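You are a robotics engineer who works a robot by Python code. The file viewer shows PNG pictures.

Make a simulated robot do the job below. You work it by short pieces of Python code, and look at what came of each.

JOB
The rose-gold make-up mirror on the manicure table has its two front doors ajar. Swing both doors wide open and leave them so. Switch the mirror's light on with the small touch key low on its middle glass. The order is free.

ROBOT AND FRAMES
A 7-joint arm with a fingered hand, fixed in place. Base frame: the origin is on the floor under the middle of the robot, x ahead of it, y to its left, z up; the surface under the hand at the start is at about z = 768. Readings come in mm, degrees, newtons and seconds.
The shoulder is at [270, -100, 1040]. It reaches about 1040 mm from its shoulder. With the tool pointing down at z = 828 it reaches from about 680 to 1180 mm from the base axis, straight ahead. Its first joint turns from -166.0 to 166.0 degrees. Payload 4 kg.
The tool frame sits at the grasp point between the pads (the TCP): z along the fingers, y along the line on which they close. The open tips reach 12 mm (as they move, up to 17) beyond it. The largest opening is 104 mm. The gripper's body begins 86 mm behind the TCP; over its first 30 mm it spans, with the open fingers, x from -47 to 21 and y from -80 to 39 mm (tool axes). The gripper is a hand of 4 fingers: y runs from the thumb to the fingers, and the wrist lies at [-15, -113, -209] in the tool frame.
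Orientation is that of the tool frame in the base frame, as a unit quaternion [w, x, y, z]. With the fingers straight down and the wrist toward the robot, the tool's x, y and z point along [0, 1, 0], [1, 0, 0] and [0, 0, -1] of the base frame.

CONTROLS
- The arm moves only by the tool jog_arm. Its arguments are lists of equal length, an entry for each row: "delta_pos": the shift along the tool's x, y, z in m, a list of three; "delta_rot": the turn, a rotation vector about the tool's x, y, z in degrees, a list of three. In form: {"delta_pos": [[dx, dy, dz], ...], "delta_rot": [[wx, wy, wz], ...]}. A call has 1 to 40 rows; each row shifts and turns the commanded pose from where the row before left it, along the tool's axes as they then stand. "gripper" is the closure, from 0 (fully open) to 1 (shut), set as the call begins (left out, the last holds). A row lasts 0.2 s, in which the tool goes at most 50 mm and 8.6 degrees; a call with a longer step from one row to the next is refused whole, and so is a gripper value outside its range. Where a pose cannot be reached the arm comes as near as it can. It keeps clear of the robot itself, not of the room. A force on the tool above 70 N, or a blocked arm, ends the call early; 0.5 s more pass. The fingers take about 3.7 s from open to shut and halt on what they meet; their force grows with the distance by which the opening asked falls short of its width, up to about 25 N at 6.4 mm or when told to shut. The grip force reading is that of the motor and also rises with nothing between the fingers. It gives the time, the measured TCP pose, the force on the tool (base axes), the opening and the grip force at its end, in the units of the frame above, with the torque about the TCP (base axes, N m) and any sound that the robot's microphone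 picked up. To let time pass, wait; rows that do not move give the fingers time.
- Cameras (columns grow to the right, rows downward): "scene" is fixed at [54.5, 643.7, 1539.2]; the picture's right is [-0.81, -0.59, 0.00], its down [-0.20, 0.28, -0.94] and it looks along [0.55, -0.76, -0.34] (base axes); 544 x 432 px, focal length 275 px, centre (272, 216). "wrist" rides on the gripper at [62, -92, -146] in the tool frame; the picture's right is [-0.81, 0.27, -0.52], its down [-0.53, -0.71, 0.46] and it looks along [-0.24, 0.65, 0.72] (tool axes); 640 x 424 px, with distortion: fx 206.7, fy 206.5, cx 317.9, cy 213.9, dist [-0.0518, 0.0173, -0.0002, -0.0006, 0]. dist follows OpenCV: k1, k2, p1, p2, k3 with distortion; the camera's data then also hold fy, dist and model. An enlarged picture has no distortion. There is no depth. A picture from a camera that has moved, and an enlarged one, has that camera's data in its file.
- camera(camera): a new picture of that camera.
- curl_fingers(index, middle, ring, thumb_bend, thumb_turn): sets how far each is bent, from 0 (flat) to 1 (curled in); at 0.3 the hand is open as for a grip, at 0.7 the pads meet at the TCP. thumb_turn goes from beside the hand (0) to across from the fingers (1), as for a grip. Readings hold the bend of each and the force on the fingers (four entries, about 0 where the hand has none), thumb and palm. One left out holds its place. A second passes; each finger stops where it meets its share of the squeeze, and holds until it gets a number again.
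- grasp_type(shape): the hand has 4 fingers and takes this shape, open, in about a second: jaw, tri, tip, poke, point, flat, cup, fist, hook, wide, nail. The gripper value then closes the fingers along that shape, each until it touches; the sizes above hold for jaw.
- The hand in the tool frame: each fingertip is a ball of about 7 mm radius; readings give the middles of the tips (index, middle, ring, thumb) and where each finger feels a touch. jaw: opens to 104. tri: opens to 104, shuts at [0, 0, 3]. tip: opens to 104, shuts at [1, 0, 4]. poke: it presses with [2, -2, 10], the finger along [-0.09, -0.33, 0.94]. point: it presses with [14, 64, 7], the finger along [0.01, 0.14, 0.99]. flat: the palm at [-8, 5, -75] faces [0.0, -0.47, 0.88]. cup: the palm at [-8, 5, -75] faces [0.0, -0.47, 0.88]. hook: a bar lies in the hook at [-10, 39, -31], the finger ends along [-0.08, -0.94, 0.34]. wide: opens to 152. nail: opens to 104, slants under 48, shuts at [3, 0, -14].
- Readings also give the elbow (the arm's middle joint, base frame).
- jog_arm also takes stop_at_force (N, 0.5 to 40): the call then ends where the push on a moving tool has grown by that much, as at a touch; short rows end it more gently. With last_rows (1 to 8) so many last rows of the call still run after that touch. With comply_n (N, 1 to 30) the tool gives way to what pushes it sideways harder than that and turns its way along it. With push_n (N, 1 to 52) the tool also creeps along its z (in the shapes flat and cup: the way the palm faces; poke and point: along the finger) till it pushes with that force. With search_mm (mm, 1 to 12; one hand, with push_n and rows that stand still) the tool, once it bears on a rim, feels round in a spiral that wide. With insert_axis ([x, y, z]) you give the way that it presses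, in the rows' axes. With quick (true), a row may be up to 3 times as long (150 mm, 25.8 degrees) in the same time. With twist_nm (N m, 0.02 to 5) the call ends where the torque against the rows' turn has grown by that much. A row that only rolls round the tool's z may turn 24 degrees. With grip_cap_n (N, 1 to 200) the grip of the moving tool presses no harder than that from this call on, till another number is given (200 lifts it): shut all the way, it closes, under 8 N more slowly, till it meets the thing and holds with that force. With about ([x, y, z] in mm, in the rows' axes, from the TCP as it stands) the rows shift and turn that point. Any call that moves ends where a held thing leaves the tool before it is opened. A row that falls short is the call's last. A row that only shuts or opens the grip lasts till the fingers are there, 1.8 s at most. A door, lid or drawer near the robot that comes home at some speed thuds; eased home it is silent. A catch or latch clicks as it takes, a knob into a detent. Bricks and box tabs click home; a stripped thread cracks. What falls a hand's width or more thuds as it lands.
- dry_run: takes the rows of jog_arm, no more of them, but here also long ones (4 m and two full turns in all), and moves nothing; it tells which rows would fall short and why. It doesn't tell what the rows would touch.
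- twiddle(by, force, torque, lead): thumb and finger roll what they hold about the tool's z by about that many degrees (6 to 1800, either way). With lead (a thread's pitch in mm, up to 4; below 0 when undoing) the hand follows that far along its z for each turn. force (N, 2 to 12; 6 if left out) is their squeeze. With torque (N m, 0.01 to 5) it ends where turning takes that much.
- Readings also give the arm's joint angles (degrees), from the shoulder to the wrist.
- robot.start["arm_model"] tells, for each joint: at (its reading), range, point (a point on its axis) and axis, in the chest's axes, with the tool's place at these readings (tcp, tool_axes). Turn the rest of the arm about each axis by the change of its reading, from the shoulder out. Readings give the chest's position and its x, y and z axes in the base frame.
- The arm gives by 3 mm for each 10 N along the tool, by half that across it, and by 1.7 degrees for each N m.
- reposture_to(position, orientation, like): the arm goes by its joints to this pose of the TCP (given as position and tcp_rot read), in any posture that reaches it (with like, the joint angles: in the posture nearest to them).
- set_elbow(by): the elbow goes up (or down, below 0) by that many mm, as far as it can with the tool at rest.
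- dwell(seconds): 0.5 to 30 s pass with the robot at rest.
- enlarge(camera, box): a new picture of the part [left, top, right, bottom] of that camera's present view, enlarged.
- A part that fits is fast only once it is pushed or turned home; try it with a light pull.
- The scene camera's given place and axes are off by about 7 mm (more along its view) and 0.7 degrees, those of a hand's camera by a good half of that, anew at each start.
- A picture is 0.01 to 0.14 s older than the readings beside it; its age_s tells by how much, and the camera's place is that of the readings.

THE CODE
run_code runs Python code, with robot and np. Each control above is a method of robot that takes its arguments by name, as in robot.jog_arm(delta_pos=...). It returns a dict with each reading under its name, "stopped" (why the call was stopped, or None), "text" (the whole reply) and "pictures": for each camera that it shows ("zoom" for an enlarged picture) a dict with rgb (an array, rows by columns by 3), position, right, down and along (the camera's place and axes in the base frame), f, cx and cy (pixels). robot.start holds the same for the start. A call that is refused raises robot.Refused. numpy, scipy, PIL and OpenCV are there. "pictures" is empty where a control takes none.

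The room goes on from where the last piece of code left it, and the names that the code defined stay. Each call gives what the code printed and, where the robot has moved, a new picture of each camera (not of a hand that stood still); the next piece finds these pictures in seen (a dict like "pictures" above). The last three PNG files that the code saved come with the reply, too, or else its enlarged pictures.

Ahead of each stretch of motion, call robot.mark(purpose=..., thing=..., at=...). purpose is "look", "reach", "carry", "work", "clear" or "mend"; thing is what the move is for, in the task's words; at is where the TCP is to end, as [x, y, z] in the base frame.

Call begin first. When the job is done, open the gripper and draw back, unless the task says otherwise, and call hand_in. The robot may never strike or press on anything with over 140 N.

Request:
begin()

```text
The code runs in /workdir/runs/start0.
clock: 0.0
position: [606.8, -101.8, 1191.9]
tcp_rot: [-0.001, 0.707, 0.707, -0.001]
contact_force: [0.2, 0.2, 0.1]
torque: [0.0, -0.01, -0.01]
finger_gap: 103.8
finger_force: 0.1
shape: jaw
bend: [0.3, 0.3, 0.3, 0.3, 0.97]
finger forces: [0.0, 0.1, 0.0, 0.0, 0.0, 0.0]
fingertips: [[6.2, 58.4, 3.0], [-11.9, 59.1, 4.4], [-28.3, 58.7, -0.1], [-0.2, -58.6, 2.0]]
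joint angles: [-0.3, -26.7, -2.6, 128.0, 0.5, 41.7, -2.7]
elbow: [117.1, -100.8, 1436.1]
chest position: [271.4, -1.2, 1039.3]
chest axes: [[1.0, -0.0002, -0.0013], [0.0002, 1.0, 0.0008], [0.0013, -0.0008, 1.0]]
at 0 s; pictures: scene, wrist
```

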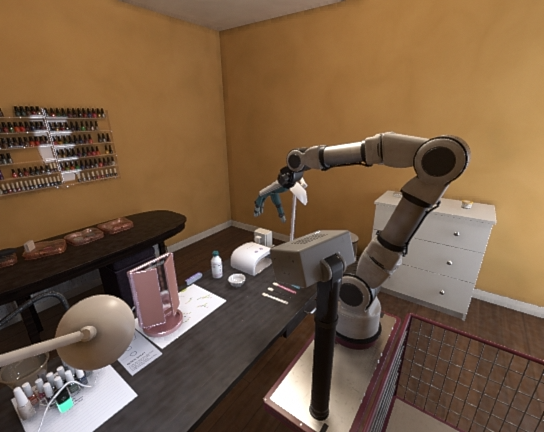

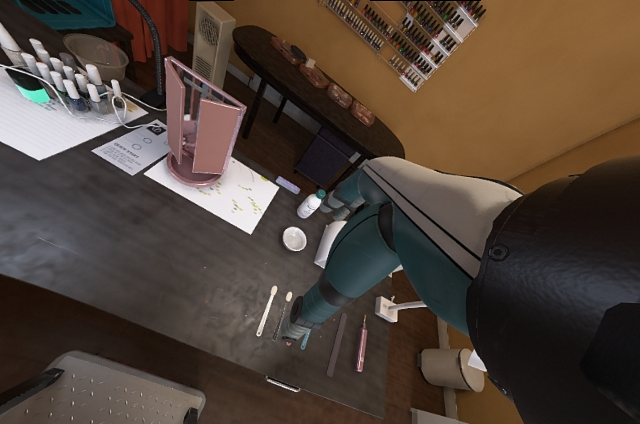

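```python
print(robot.start.keys())
print(robot.start['arm_model'])
for k,v in robot.start['pictures'].items():
    print(k,{a:b for a,b in v.items() if a!='rgb'})
z1=robot.enlarge(camera='scene',box=[110,240,210,350])
z2=robot.enlarge(camera='wrist',box=[140,45,270,200])
for z in (z1,z2):
    print(z['text']); v=z['pictures']['zoom']; print(v['rgb'].shape,{a:b for a,b in v.items() if a!='rgb'})
```

```text
dict_keys(['stopped', 'text', 'clock', 'position', 'tcp_rot', 'contact_force', 'torque', 'finger_gap', 'finger_force', 'shape', 'bend', 'finger forces', 'fingertips', 'joint angles', 'elbow', 'chest position', 'chest axes', 'pictures', 'arm_model'])
{'at': [-0.25, -26.68, -2.63, 127.99, 0.47, 41.68, -2.72], 'range': [[-164.0, 164.0], [-84.0, 118.0], [-147.0, 147.0], [2.0, 147.0], [-164.0, 164.0], [-115.0, 115.0], [-172.0, 172.0]], 'point': [[-1.1, -99.3, -142.9], [-1.3, -99.2, 1.1], [-58.6, -99.3, 114.7], [-156.4, -101.4, 397.7], [-30.7, -106.3, 413.5], [219.9, -114.4, 363.6], [262.1, -114.5, 307.7]], 'axis': [[0.0013, -0.0008, -1.0], [-0.0044, 1.0, -0.0008], [-0.4502, -0.0013, 0.8929], [0.0365, 0.9991, 0.0198], [0.9802, -0.0319, -0.1952], [0.0381, 0.9989, 0.0279], [0.603, -0.0007, -0.7977]], 'slides': [False, False, False, False, False, False, False], 'tcp': [333.7, -99.6, 154.5], 'tool_axes': [[0.0002, 1.0, -0.0008], [1.0, -0.0002, 0.0015], [0.0015, -0.0008, -1.0]]}
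scene {'position': array([  54.5,  643.7, 1539.2]), 'right': array([-0.8099, -0.5865,  0.    ]), 'down': array([-0.1992,  0.2751, -0.9406]), 'along': array([ 0.5516, -0.7618, -0.3396]), 'f': 275.3, 'cx': 272.0, 'cy': 216.0, 'age_s': 0.109}
wrist {'position': array([ 514.8,  -39. , 1338.2]), 'right': array([ 0.2754, -0.8106,  0.5168]), 'down': array([-0.7143, -0.5322, -0.4544]), 'along': array([ 0.6434, -0.244 , -0.7256]), 'f': 206.7, 'cx': 317.9, 'cy': 213.9, 'fy': 206.5, 'dist': array([-0.0518,  0.0173, -0.0002, -0.0006,  0.    ]), 'model': 'radial', 'age_s': 0.031}
3.93 times; it has an f, cx and cy of its own
(432, 544, 3) {'position': array([  54.5,  643.7, 1539.2]), 'right': array([-0.8099, -0.5865,  0.    ]), 'down': array([-0.1992,  0.2751, -0.9406]), 'along': array([ 0.5516, -0.7618, -0.3396]), 'f': 1081.2, 'cx': 711.9, 'cy': -94.3, 'age_s': 0.109}
2.61 times; it has an f, cx and cy of its own
(422, 640, 3) {'position': array([ 514.8,  -39. , 1338.2]), 'right': array([ 0.2754, -0.8106,  0.5168]), 'down': array([-0.7143, -0.5322, -0.4544]), 'along': array([ 0.6434, -0.244 , -0.7256]), 'f': 540.4, 'cx': 624.1, 'cy': 458.9, 'age_s': 0.031}
at 0 s; pictures: 002_zoom.png, 003_zoom.png
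```

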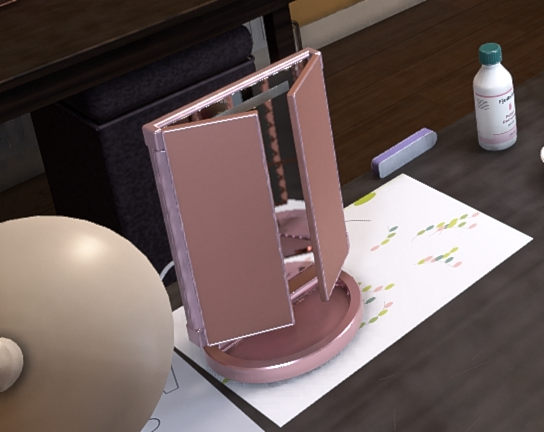

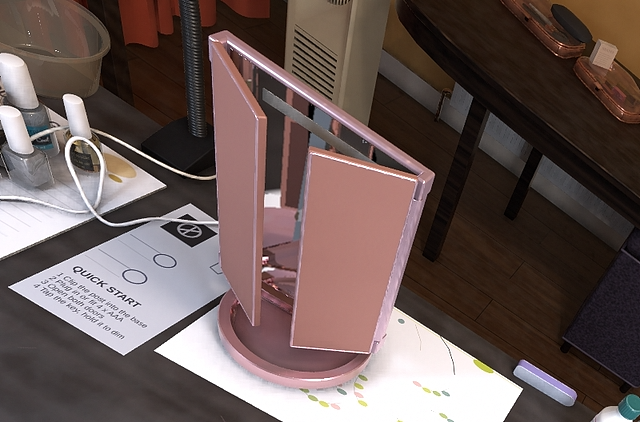

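```python
import cv2
from PIL import Image
Z={}
def zoom(name,cam,box,scale=2):
    r=robot.enlarge(camera=cam,box=box); p=r['pictures']['zoom']; 
    im=cv2.resize(p['rgb'],None,fx=scale,fy=scale,interpolation=cv2.INTER_CUBIC)
    q=dict(p); q['rgb']=im; q['f']=p['f']*scale; q['cx']=(p['cx']+.5)*scale-.5; q['cy']=(p['cy']+.5)*scale-.5
    Z[name]=q
    Image.fromarray(im).save(name+'.png'); print(name,r['text'].split('\n')[0], im.shape)
    return q
zoom('s_top','scene',[115,240,195,305]);
zoom('s_bot','scene',[120,285,200,350]);
```

```text
s_top 6.65 times; it has an f, cx and cy of its own (864, 1088, 3)
s_bot 6.65 times; it has an f, cx and cy of its own (864, 1088, 3)
at 0 s; pictures: s_top.png, s_bot.png
```

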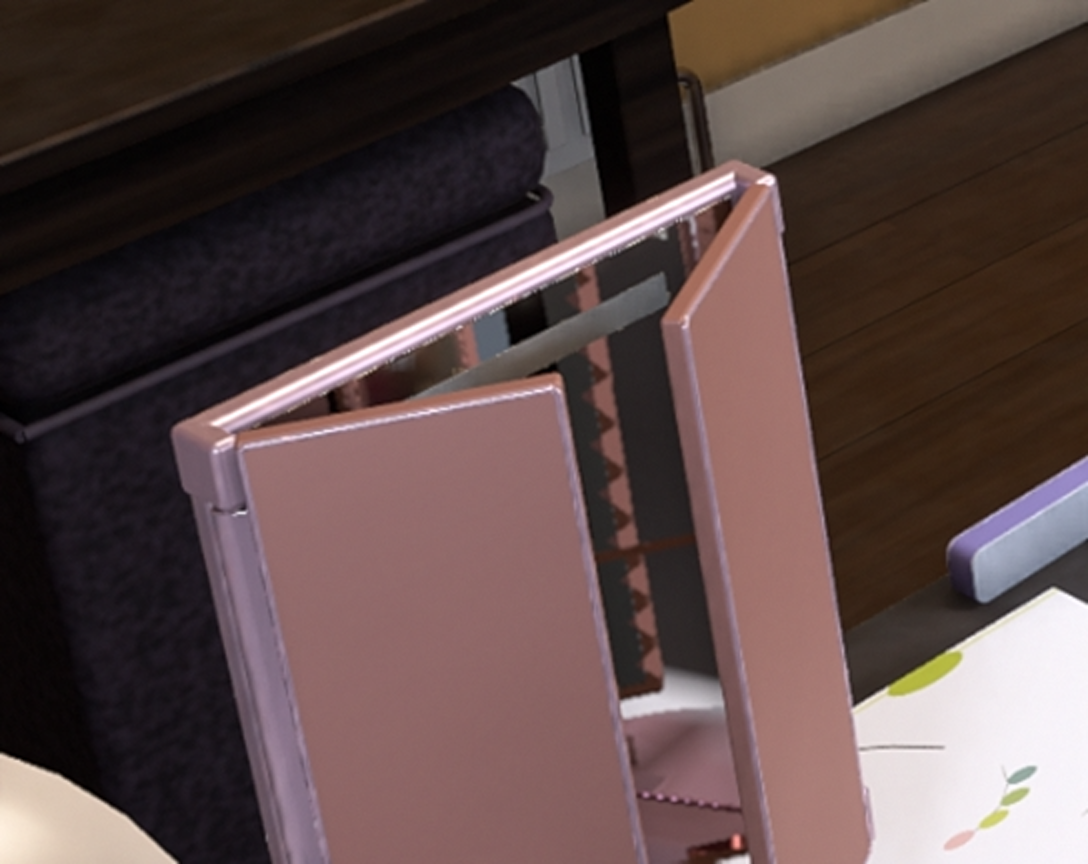

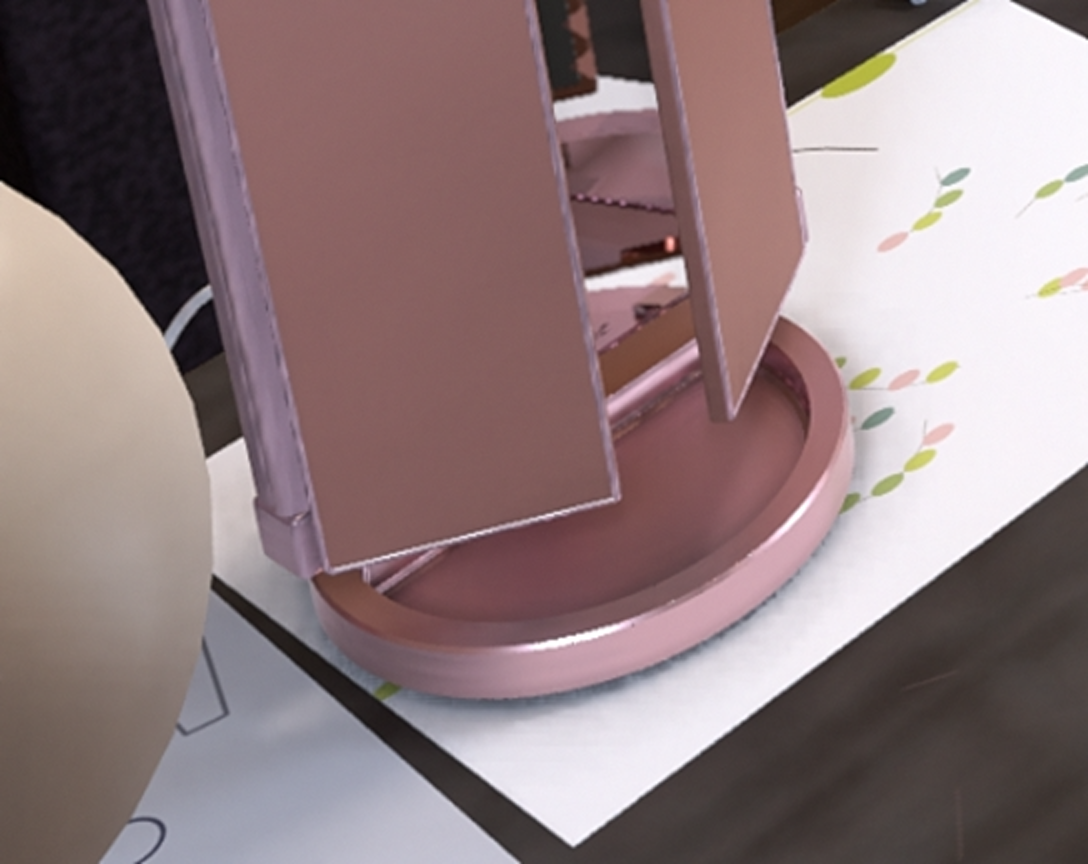

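```python
zoom('w_top','wrist',[150,48,260,125]);
zoom('w_bot','wrist',[145,120,255,195]);
zoom('w_card','wrist',[85,110,185,185]);
```

```text
w_top 5.13 times; it has an f, cx and cy of its own (844, 1280, 3)
w_bot 5.41 times; it has an f, cx and cy of its own (844, 1280, 3)
w_card 5.39 times; it has an f, cx and cy of its own (844, 1280, 3)
at 0 s; pictures: w_top.png, w_bot.png, w_card.png
```

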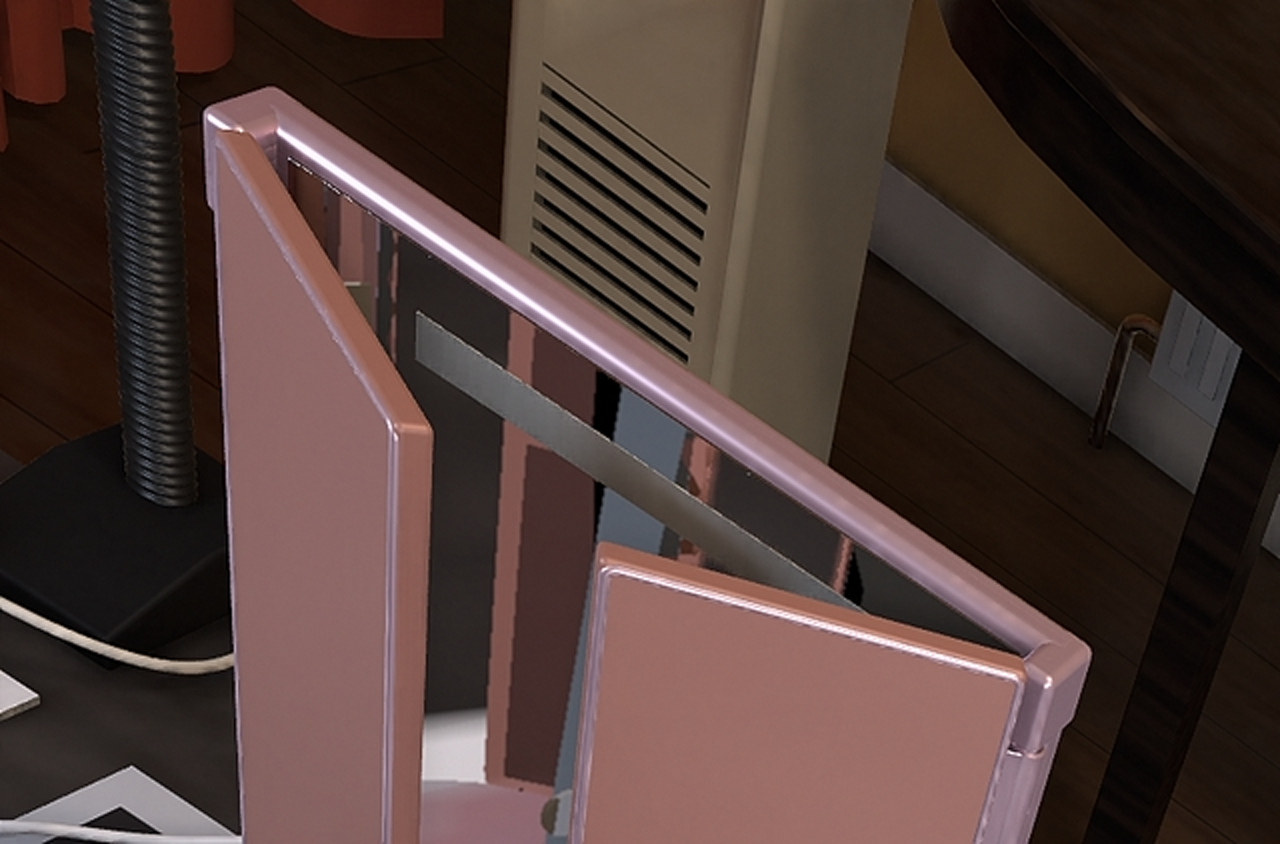

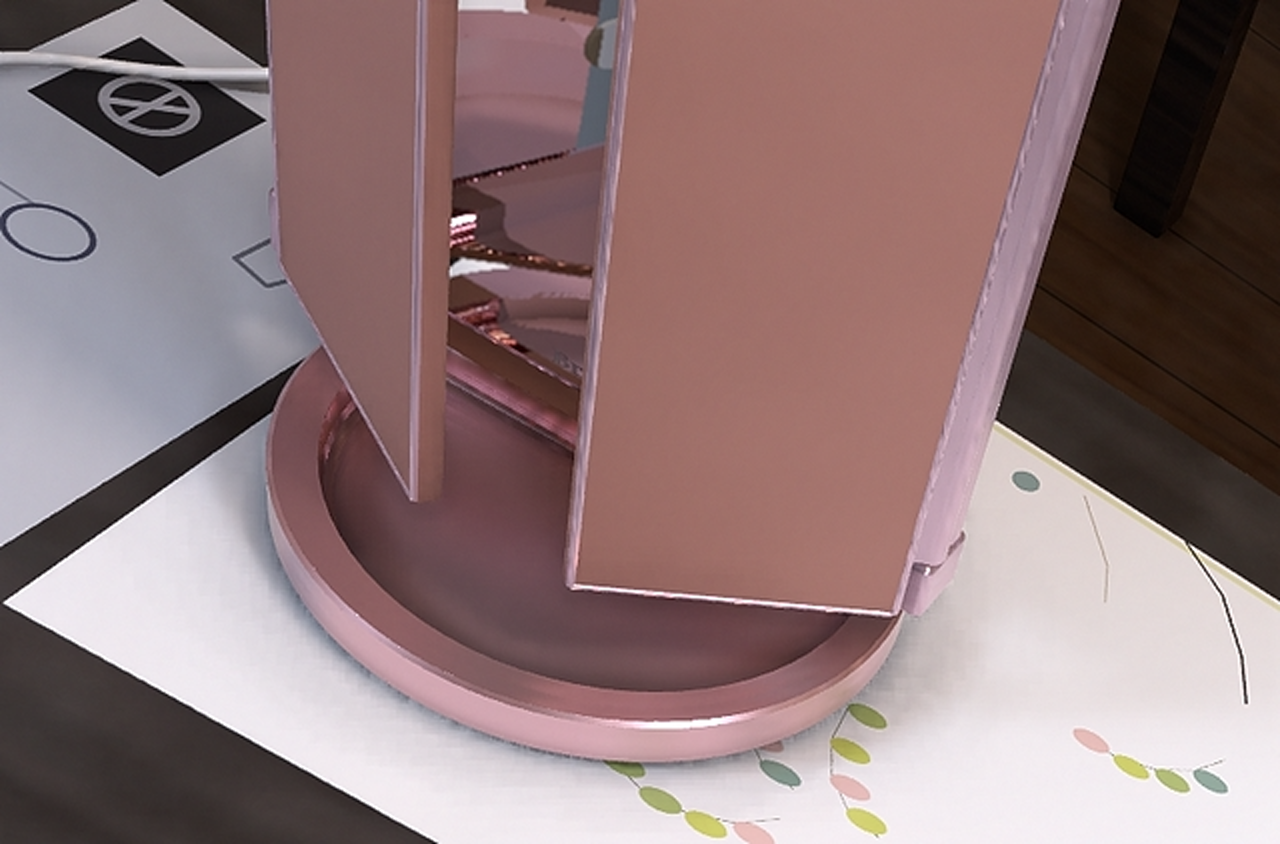

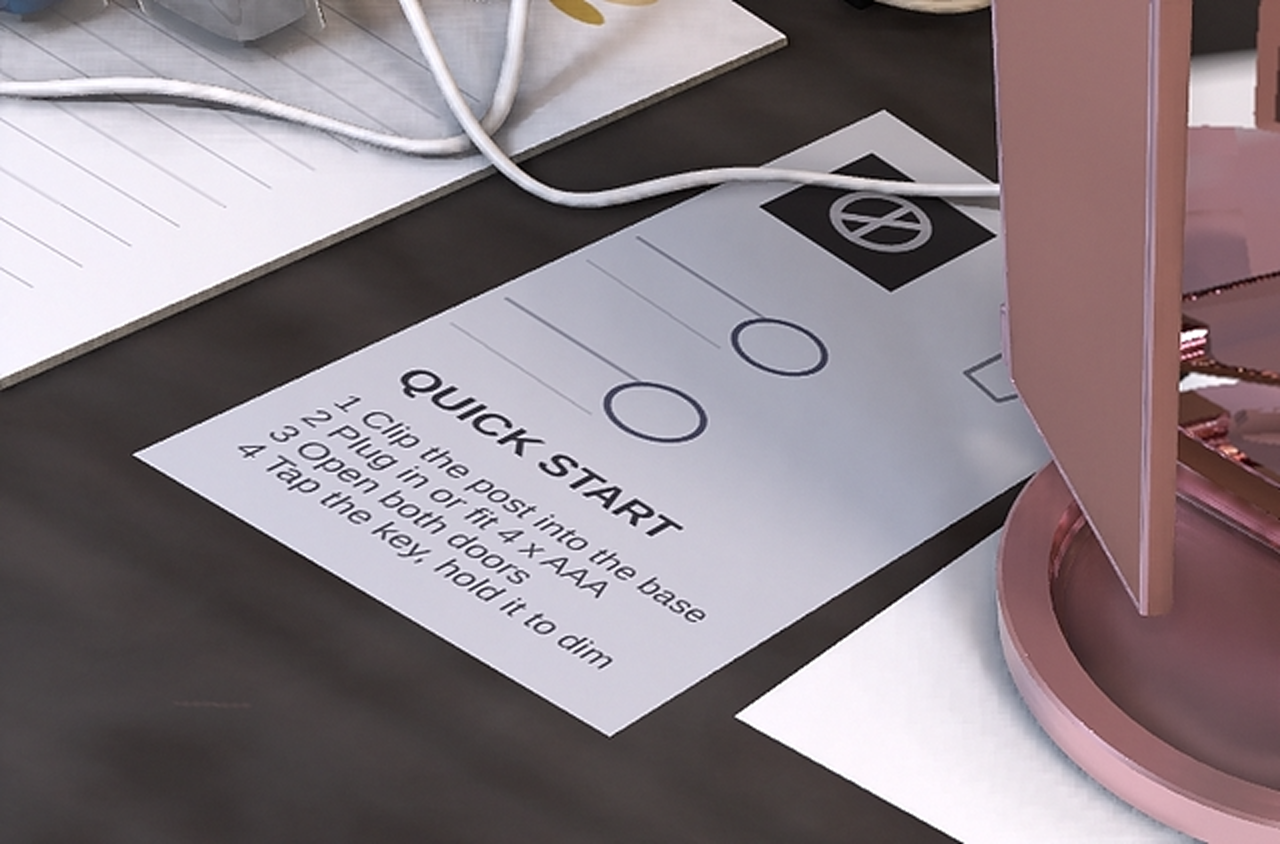

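```python
np.set_printoptions(precision=1,suppress=True,linewidth=160)
def ray(p,uv):
    if 'dist' in p and p.get('dist') is not None:
        K=np.array([[p['f'],0,p['cx']],[0,p['fy'],p['cy']],[0,0,1]])
        x,y=cv2.undistortPoints(np.array([[uv]],float),K,np.array(p['dist']))[0,0]
    else: x=(uv[0]-p['cx'])/p['f']; y=(uv[1]-p['cy'])/p['f']
    d=x*np.array(p['right'])+y*np.array(p['down'])+np.array(p['along'])
    return np.array(p['position'],float),d/np.linalg.norm(d)
def tri(*obs):
    A=np.zeros((3,3));b=np.zeros(3);R=[]
    for p,uv in obs:
        o,d=ray(Z[p] if isinstance(p,str) else p,uv);M=np.eye(3)-np.outer(d,d);A+=M;b+=M@o;R.append((o,M))
    X=np.linalg.solve(A,b)
    return X,[round(float(np.linalg.norm(M@(X-o))),1) for o,M in R]
def onz(p,uv,z):
    o,d=ray(Z[p] if isinstance(p,str) else p,uv); return o+d*(z-o[2])/d[2]
def proj(p,X):
    p=Z[p] if isinstance(p,str) else p
    v=np.atleast_2d(X)-np.array(p['position'])
    c=np.stack([v@p['right'],v@p['down'],v@p['along']],1)
    if 'dist' in p and p.get('dist') is not None:
        K=np.array([[p['f'],0,p['cx']],[0,p['fy'],p['cy']],[0,0,1]])
        return cv2.projectPoints(c,np.zeros(3),np.zeros(3),K,np.array(p['dist']))[0][:,0]
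    return c[:,:2]/c[:,2:]*p['f']+[p['cx'],p['cy']]
obs={
'Lft':(('s_top',(557,386)),('w_top',(394,428))),
'Lht':(('s_top',(243,447)),('w_top',(220,143))),
'Lfb':(('s_bot',(617,497)),('w_bot',(413,499))),
'Lhb':(('s_bot',(329,571)),('w_bot',(282,266))),
'Rft':(('s_top',(685,322)),('w_top',(606,568))),
'Rht':(('s_top',(769,193)),('w_top',(1019,678))),
'Rfb':(('s_bot',(731,419)),('w_bot',(571,585))),
'Rhb':(('s_bot',(805,250)),('w_bot',(897,613))),
'FL':(('s_top',(218,447)),('w_top',(211,118))),
'FR':(('s_top',(770,180)),('w_top',(1048,682))),
'FLb':(('s_top',(175,430)),('w_top',(275,88))),
'FRb':(('s_top',(735,161)),('w_top',(1089,650))),
'paper':(('s_bot',(574,846)),('w_bot',(4,602))),
}
P={}
for k,o in obs.items():
    P[k],e=tri(*o); print(k,P[k],e)
for a,b in [('Lft','Lht'),('Lfb','Lhb'),('Rft','Rht'),('Rfb','Rhb'),('FL','FR'),('Lft','Lfb'),('Rft','Rfb'),('Lht','Lhb'),('Rht','Rhb'),('Lft','Rft')]:
    d=P[a]-P[b];print(a,b,d,np.linalg.norm(d).round(1),np.degrees(np.arctan2(d[1],d[0])).round(1))
zoom('s_wide','scene',[0,220,272,432]);zoom('w_wide','wrist',[0,0,340,260]);
```

```text
Lft [ 861.7  205.7 1042.4] [4.4, 4.4]
Lht [ 901.8  267.7 1040.3] [4.7, 4.7]
Lfb [859.7 203.  815.8] [4.1, 4.1]
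Lhb [899.8 265.4 813.8] [4.4, 4.4]
Rft [ 863.2  166.9 1042.8] [4.4, 4.4]
Rht [ 908.5  109.3 1042.9] [4.1, 4.1]
Rfb [861.6 164.6 815.9] [3.8, 3.8]
Rhb [906.4 105.8 817.6] [3.9, 3.9]
FL [ 905.4  272.1 1041. ] [4.8, 4.8]
FR [ 913.1  105.3 1043.5] [4.6, 4.6]
FLb [ 923.5  273.9 1040.9] [4.2, 4.2]
FRb [ 929.5  105.3 1044.3] [4.8, 4.8]
paper [804.8 260.3 771. ] [3.3, 3.3]
Lft Lht [-40.2 -62.1   2.2] 73.9 -122.9
Lfb Lhb [-40.1 -62.4   2. ] 74.2 -122.7
Rft Rht [-45.3  57.6  -0.1] 73.3 128.1
Rfb Rhb [-44.8  58.8  -1.6] 74.0 127.3
FL FR [ -7.7 166.7  -2.5] 166.9 92.6
Lft Lfb [  2.    2.7 226.6] 226.6 53.5
Rft Rfb [  1.6   2.4 226.9] 226.9 56.2
Lht Lhb [  2.    2.3 226.4] 226.4 48.6
Rht Rhb [  2.1   3.6 225.3] 225.4 59.9
Lft Rft [-1.5 38.7 -0.4] 38.8 92.3
s_wide 2.00 times; it has an f, cx and cy of its own (864, 1088, 3)
w_wide 1.57 times; it has an f, cx and cy of its own (844, 1280, 3)
at 0 s; pictures: s_wide.png, w_wide.png
```

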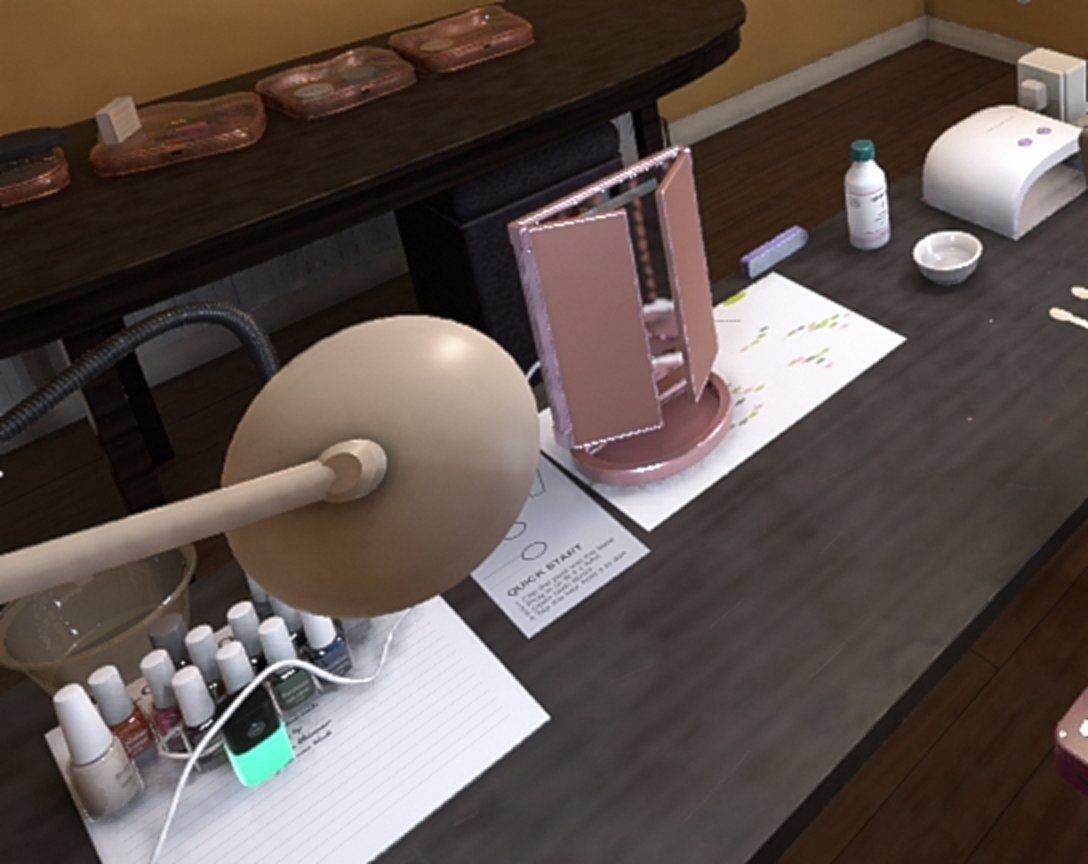

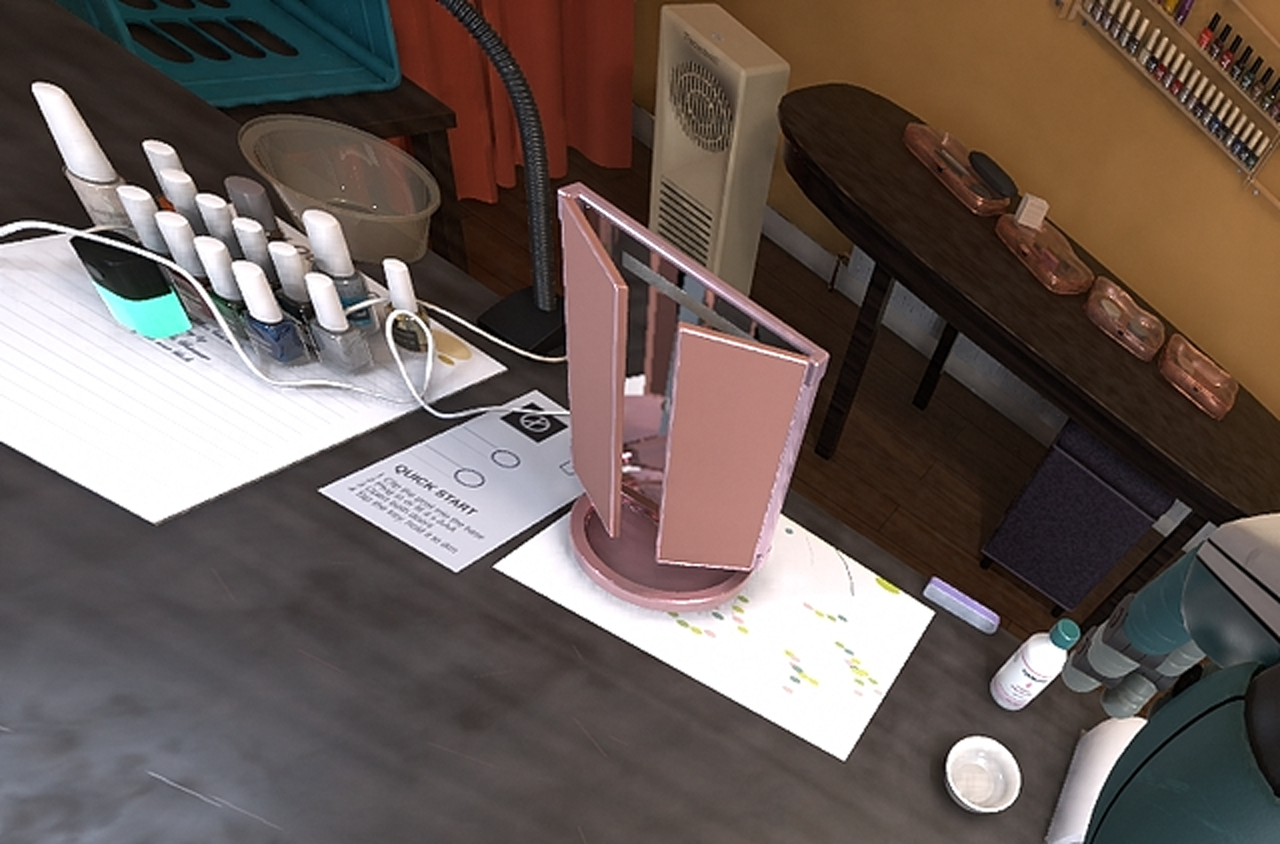

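```python
from scipy.spatial.transform import Rotation as Rot, Slerp
print('key?',tri(('s_bot',(602,330)),('w_bot',(565,362))))
for uv in [(268,450),(290,560),(400,655),(560,712),(700,727),(820,700),(890,635),(310,360)]:
    print('rim',onz('w_bot',uv,790))
for uv in [(315,600),(380,640),(500,652),(650,615),(780,535),(845,430),(820,345),(780,315)]:
    print('rim s',onz('s_bot',uv,790))
o,d=ray(Z['s_wide'],(385,465))
o1,d1=ray(Z['s_wide'],(222,490));o2,d2=ray(Z['s_wide'],(540,440))
half=np.arccos(d1@d2)/2
for t in (500,600,700,800,900):
    print('lamp',o+d*t,'r',round(t*np.sin(half)),proj(robot.start['pictures']['wrist'],o+d*t))
print('gooseneck base',onz('w_wide',(545,308),800))
print('bottle',tri(('s_wide',(862,146)),('w_wide',(1067,630))))
def Rq(q): return Rot.from_quat([q[1],q[2],q[3],q[0]])
R0=Rot.from_matrix(np.array([[0,1,0],[1,0,0],[0,0,-1]]).T)
def Ry(yaw,pitch=0): return Rot.from_euler('z',yaw,degrees=True)*Rot.from_euler('y',pitch,degrees=True)*R0
def rows(p,R,poses):
    dp=[];dr=[]
    for p2,R2 in poses:
        dp.append((R.inv().apply(np.array(p2)-p)/1000).tolist()); dr.append((R.inv()*R2).as_rotvec(degrees=True).tolist())
        p=np.array(p2,float);R=R2
    return dict(delta_pos=dp,delta_rot=dr)
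p0=np.array(robot.start['position']);Rs=Rq(robot.start['tcp_rot'])
tip=np.array([18,106,-19.])
way=[([800,186,895],0),([882,186,895],0),([856,120,895],0),([900,52,895],0),([840,150,895],15),([885,200,895],25),([850,258,895],25),([890,322,895],25),([850,190,840],15),([910,187,835],15)]
poses=[(np.array(w)-Ry(y).apply(tip),Ry(y)) for w,y in way]
print(robot.dry_run(**rows(p0,Rs,poses))['text'])
zoom('w_key','wrist',[180,140,210,165]);
```

```text
key? (array([887. , 187.3, 852.4]), [0.3, 0.3])
rim [862.2 241.9 790. ]
rim [838.6 218.5 790. ]
rim [831.4 185.9 790. ]
rim [840.5 151.6 790. ]
rim [857.7 126.1 790. ]
rim [884.2 109.9 790. ]
rim [914.6 108.7 790. ]
rim [891.5 253.6 790. ]
rim s [926.8 261.2 790. ]
rim s [897.9 259.  790. ]
rim s [867.  242.2 790. ]
rim s [845.7 209.5 790. ]
rim s [842.8 168.8 790. ]
rim s [864.4 130.1 790. ]
rim s [902.5 110.5 790. ]
rim s [924.4 109.  790. ]
lamp [ 445.6  536.1 1246.8] r 48 [[8945.9 3696.2]]
lamp [ 523.8  514.5 1188.4] r 58 [[54791034.5 24348463.9]]
lamp [ 602.   493.  1129.9] r 67 [[-68294.2 -33170.1]]
lamp [ 680.2  471.5 1071.4] r 77 [[-1126.2  -551.6]]
lamp [ 758.4  450.  1012.9] r 87 [[-100.   -26.4]]
gooseneck base [1049.   408.3  800. ]
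bottle (array([ 975.4, -165.6,  916.4]), [4.8, 4.8])
every row is in reach
fingertips at the last pose, as now bent (base frame): [[867.0, 164.0, 815.0], [872.0, 148.0, 814.0], [876.0, 132.0, 818.0], [755.0, 128.0, 815.0]]
w_key 15.20 times; it has an f, cx and cy of its own (844, 1280, 3)
at 0 s; pictures: scene, wrist, w_key.png
```

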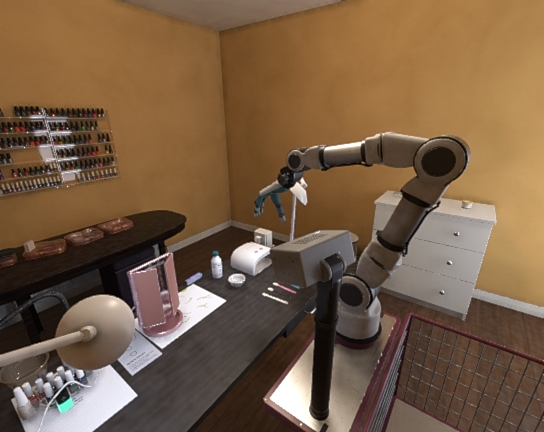

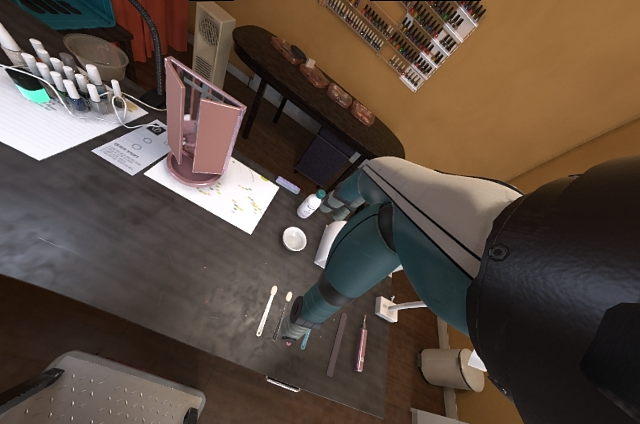

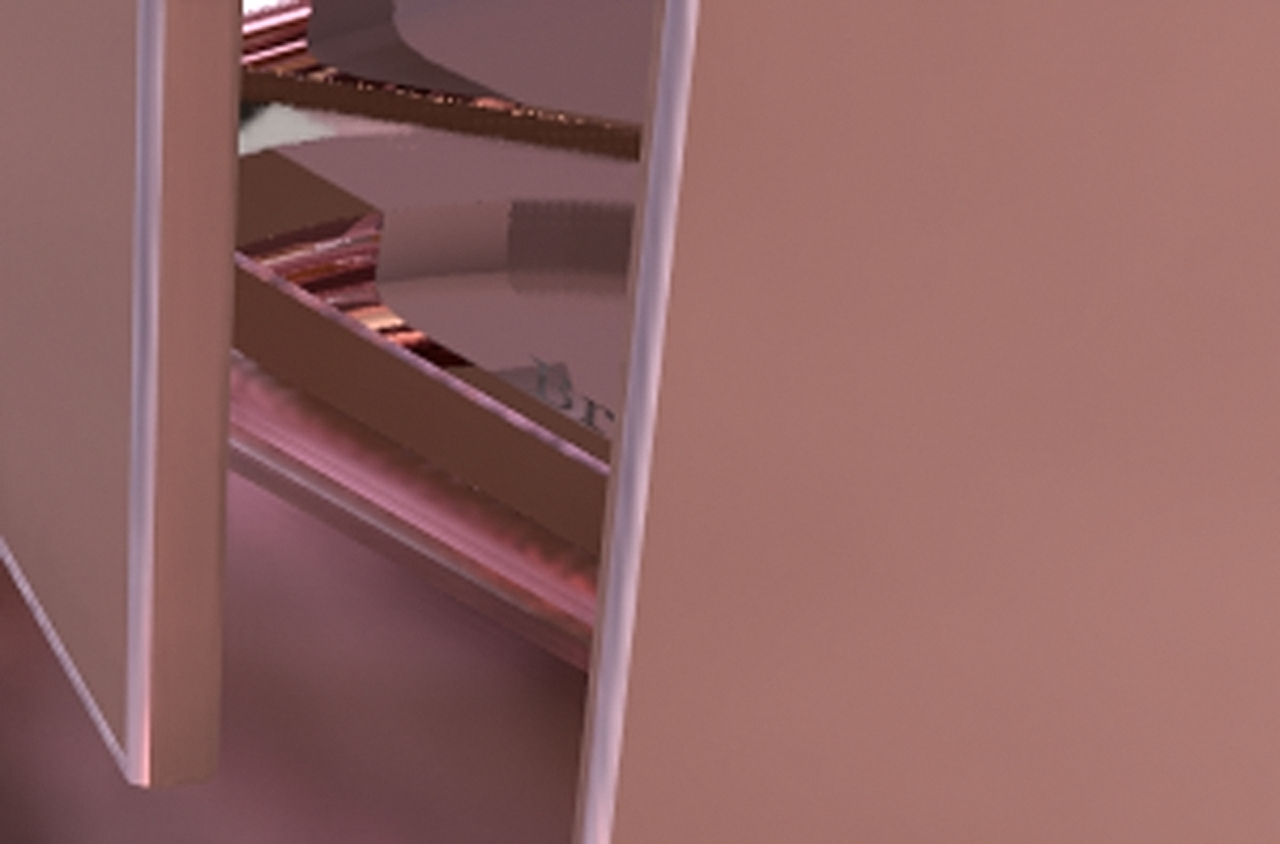

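```python
robot.mark(purpose='reach',thing="mirror's right door",at=[776,168,876])
r=robot.curl_fingers(index=0.0,middle=1.0,ring=1.0)
print(r['text'])
```

```text
clock: 2.0
position: [606.1, -101.1, 1192.4]
tcp_rot: [-0.002, 0.707, 0.707, -0.001]
contact_force: [0.4, -0.8, 0.3]
mean force: [-0.18, -0.06, 0.29]
torque: [0.01, -0.01, 0.01]
finger_gap: 130.8
finger_force: 0.0
shape: fingers
bend: [0.1, 0.84, 0.82, 0.3, 0.97]
finger forces: [0.0, 0.1, 0.0, 0.0, 0.1, 0.0]
fingertips: [[11.0, 85.0, -11.8], [-9.9, -14.2, -26.4], [-25.0, -16.2, -24.9], [-0.1, -60.1, 1.2]]
joint angles: [-0.2, -26.9, -2.5, 128.0, 0.5, 42.0, -2.6]
elbow: [114.2, -101.3, 1435.3]
chest position: [271.4, -1.1, 1039.3]
chest axes: [[1.0, 0.0, -0.0013], [0.0, 1.0, 0.0008], [0.0013, -0.0008, 1.0]]
at 2 s; pictures: scene, wrist
```

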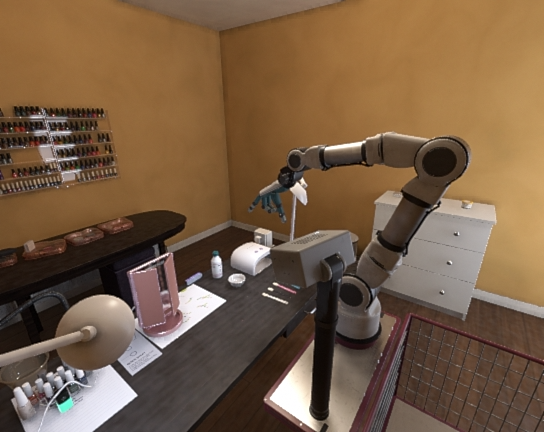

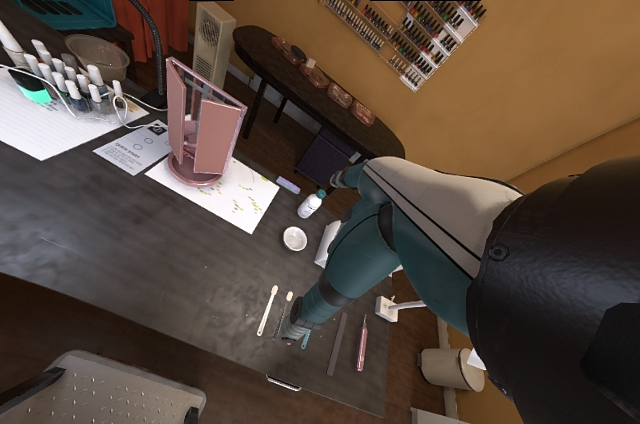

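```python
zoom('s_head','scene',[240,160,380,300]);zoom('w_head','wrist',[0,320,220,424]);q=zoom('w_tip','wrist',[310,140,400,200]);
pc=np.array(r['position']);Rc=Rq(r['tcp_rot'])
print(proj(q,pc+Rc.apply(r['fingertips'][0])))
print(tri((seen['scene'],(271,250)),(seen['wrist'],(68,352))))
print(tri((seen['scene'],(319,231)),(seen['wrist'],(204,393))))
```

```text
s_head 3.09 times; it has an f, cx and cy of its own (864, 1088, 3)
w_head 2.89 times; it has an f, cx and cy of its own (844, 1280, 3)
w_tip 6.91 times; it has an f, cx and cy of its own (844, 1280, 3)
[[372.3 565.6]]
(array([ 501.3,   13.2, 1146.7]), [11.0, 11.0])
(array([ 455.9,  -92.8, 1180.1]), [47.3, 47.3])
at 2 s; pictures: s_head.png, w_head.png, w_tip.png
```

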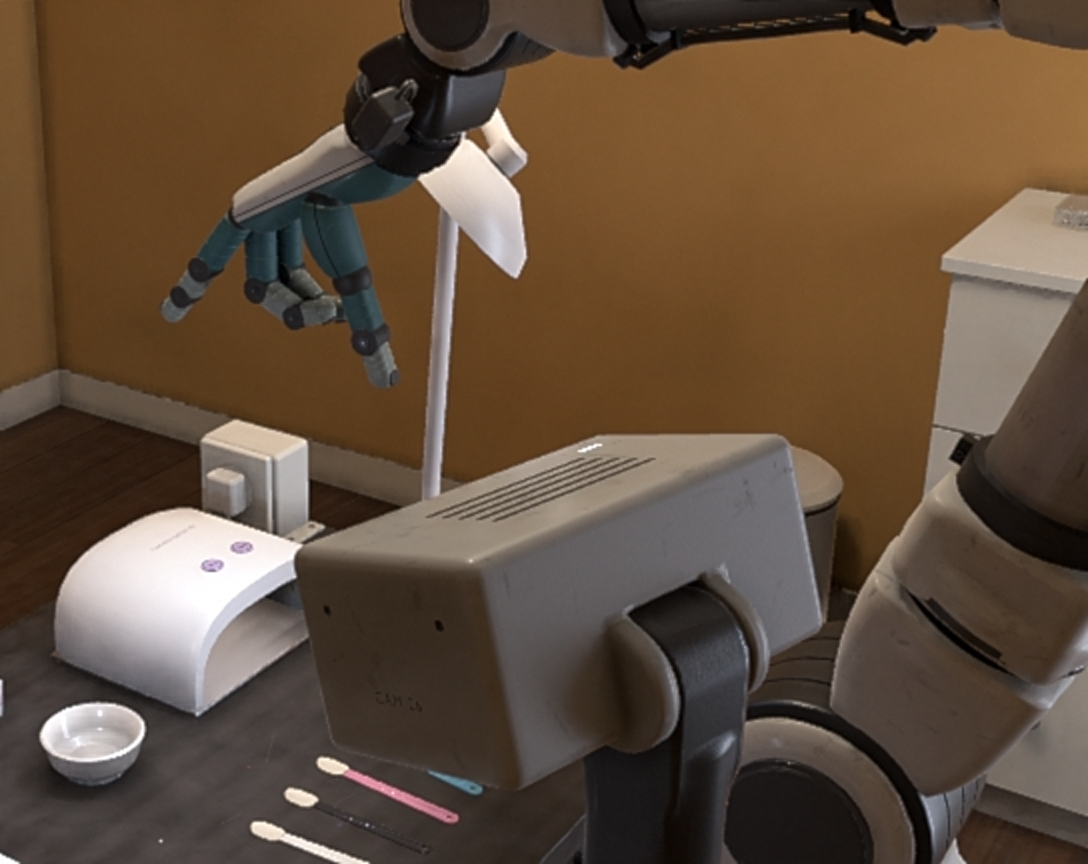

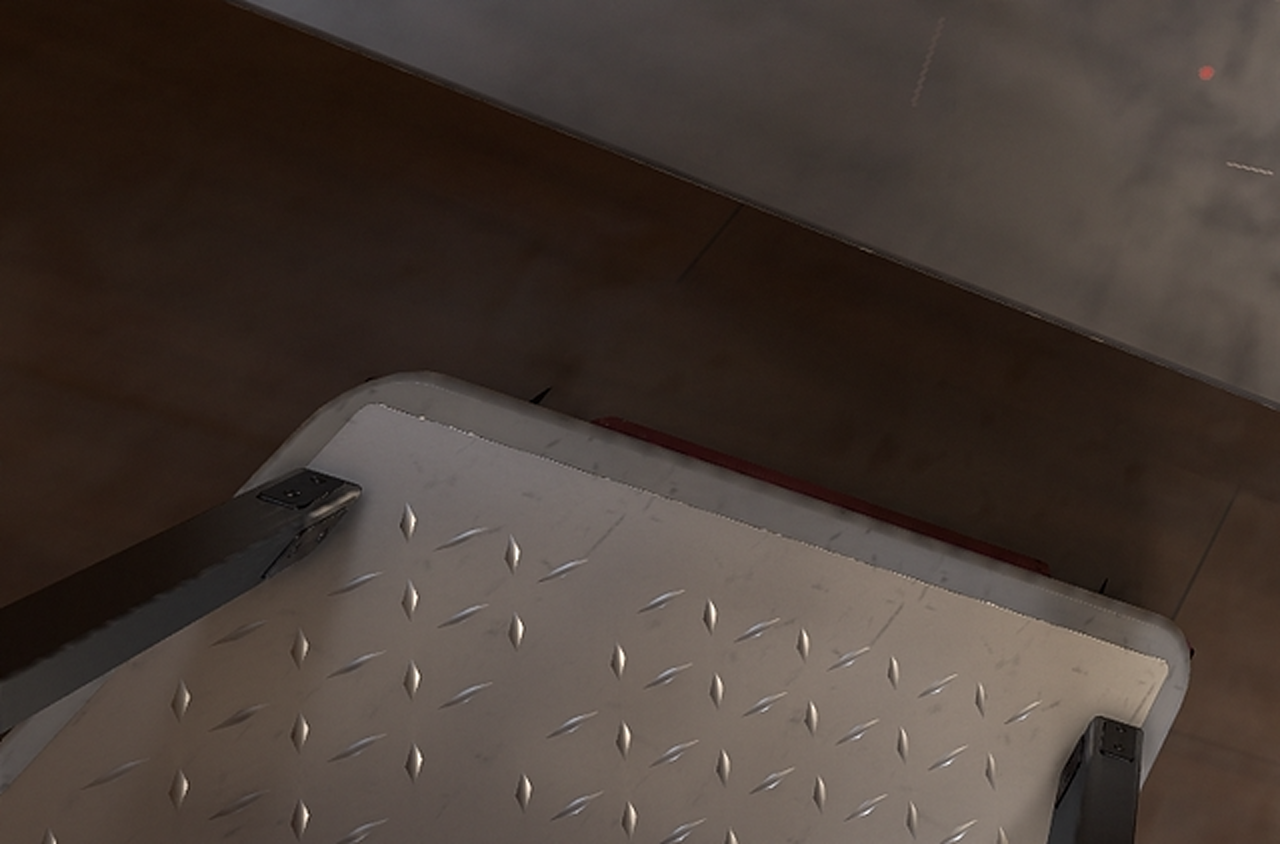

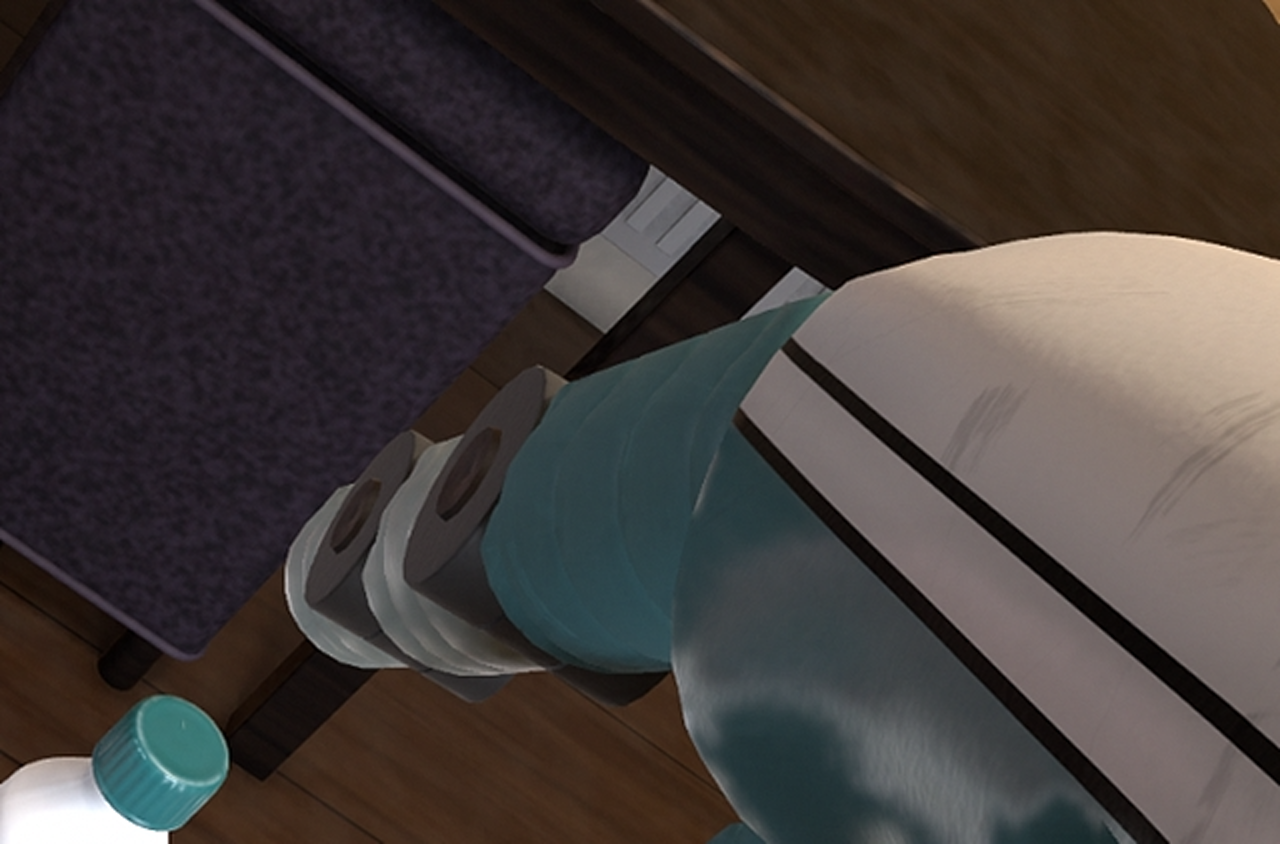

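```python
cmd_p=np.array(r['position']); cmd_R=Rq(r['tcp_rot'])
LOG=[]
def tipw(r): return np.array(r['position'])+Rq(r['tcp_rot']).apply(r['fingertips'][0])
def show(r):
    print('t',r['clock'],'stopped',r['stopped'],'pos',r['position'],'tip',tipw(r),'tip_tool',r['fingertips'][0],'F',r['contact_force'],'ff',r['finger forces'],'bend',r['bend'],'q',r['joint angles'])
    for l in r['text'].split('\n'):
        if l.split(':')[0] not in ('clock','position','tcp_rot','contact_force','finger_gap','finger_force','shape','bend','finger forces','fingertips','joint angles','elbow','chest position','chest axes'): print('  ',l)
def run(poses,**kw):
    global cmd_p,cmd_R,r
    r=robot.jog_arm(**rows(cmd_p,cmd_R,poses),**kw); LOG.append(r)
    if r['stopped']: cmd_p=np.array(r['position']); cmd_R=Rq(r['tcp_rot'])
    else: cmd_p=np.array(poses[-1][0],float); cmd_R=poses[-1][1]
    show(r); print('   cmd',cmd_p,'rot err',(Rq(r['tcp_rot'])*cmd_R.inv()).as_rotvec(degrees=True)); return r
def line(p1,R1,n,p0=None,R0_=None):
    p0=cmd_p if p0 is None else p0; R0_=cmd_R if R0_ is None else R0_
    sl=Slerp([0,1],Rot.concatenate([R0_,R1])); s=(1-np.cos(np.pi*np.arange(1,n+1)/n))/2
    return [(p0+(np.array(p1)-p0)*u,sl(min(u,1))) for u in s]
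tip=np.array(r['fingertips'][0])
R1=Ry(3,-18); p1=np.array([790,181,925])-R1.apply(tip)
poses=line(p1,R1,15)
print(p1,robot.dry_run(**rows(cmd_p,cmd_R,poses))['text'])
robot.mark(purpose='reach',thing="mirror's right door",at=p1.round().tolist())
run(poses)
zoom('w1_a','wrist',[200,40,440,260]);zoom('s1','scene',[115,245,235,350]);
```

```text
[713.5 166.  887.5] every row is in reach
fingertips at the last pose, as now bent (base frame): [[790.0, 181.0, 927.0], [693.0, 155.0, 908.0], [692.0, 141.0, 905.0], [658.0, 163.0, 867.0]]
t 8.0 stopped None pos [714.9, 166.3, 887.4] tip [797.7 182.8 941. ] tip_tool [11.8, 96.2, -24.7] F [0.4, -0.8, -0.9] ff [0.0, 0.0, 0.1, 0.1, 0.1, 0.0] bend [0.0, 1.0, 1.0, 0.3, 0.97] q [1.7, 37.5, 51.2, 138.2, 53.7, -65.4, -35.5]
   torque: [0.04, -0.01, -0.02]
   joints allow a turn about the tool's z of: [300.0, -280.0]
   cmd [713.5 166.  887.5] rot err [-0.  -0.2  0.2]
w1_a 1.85 times; it has an f, cx and cy of its own (844, 1280, 3)
s1 4.11 times; it has an f, cx and cy of its own (864, 1088, 3)
at 8 s; pictures: scene, wrist, w1_a.png, s1.png
```

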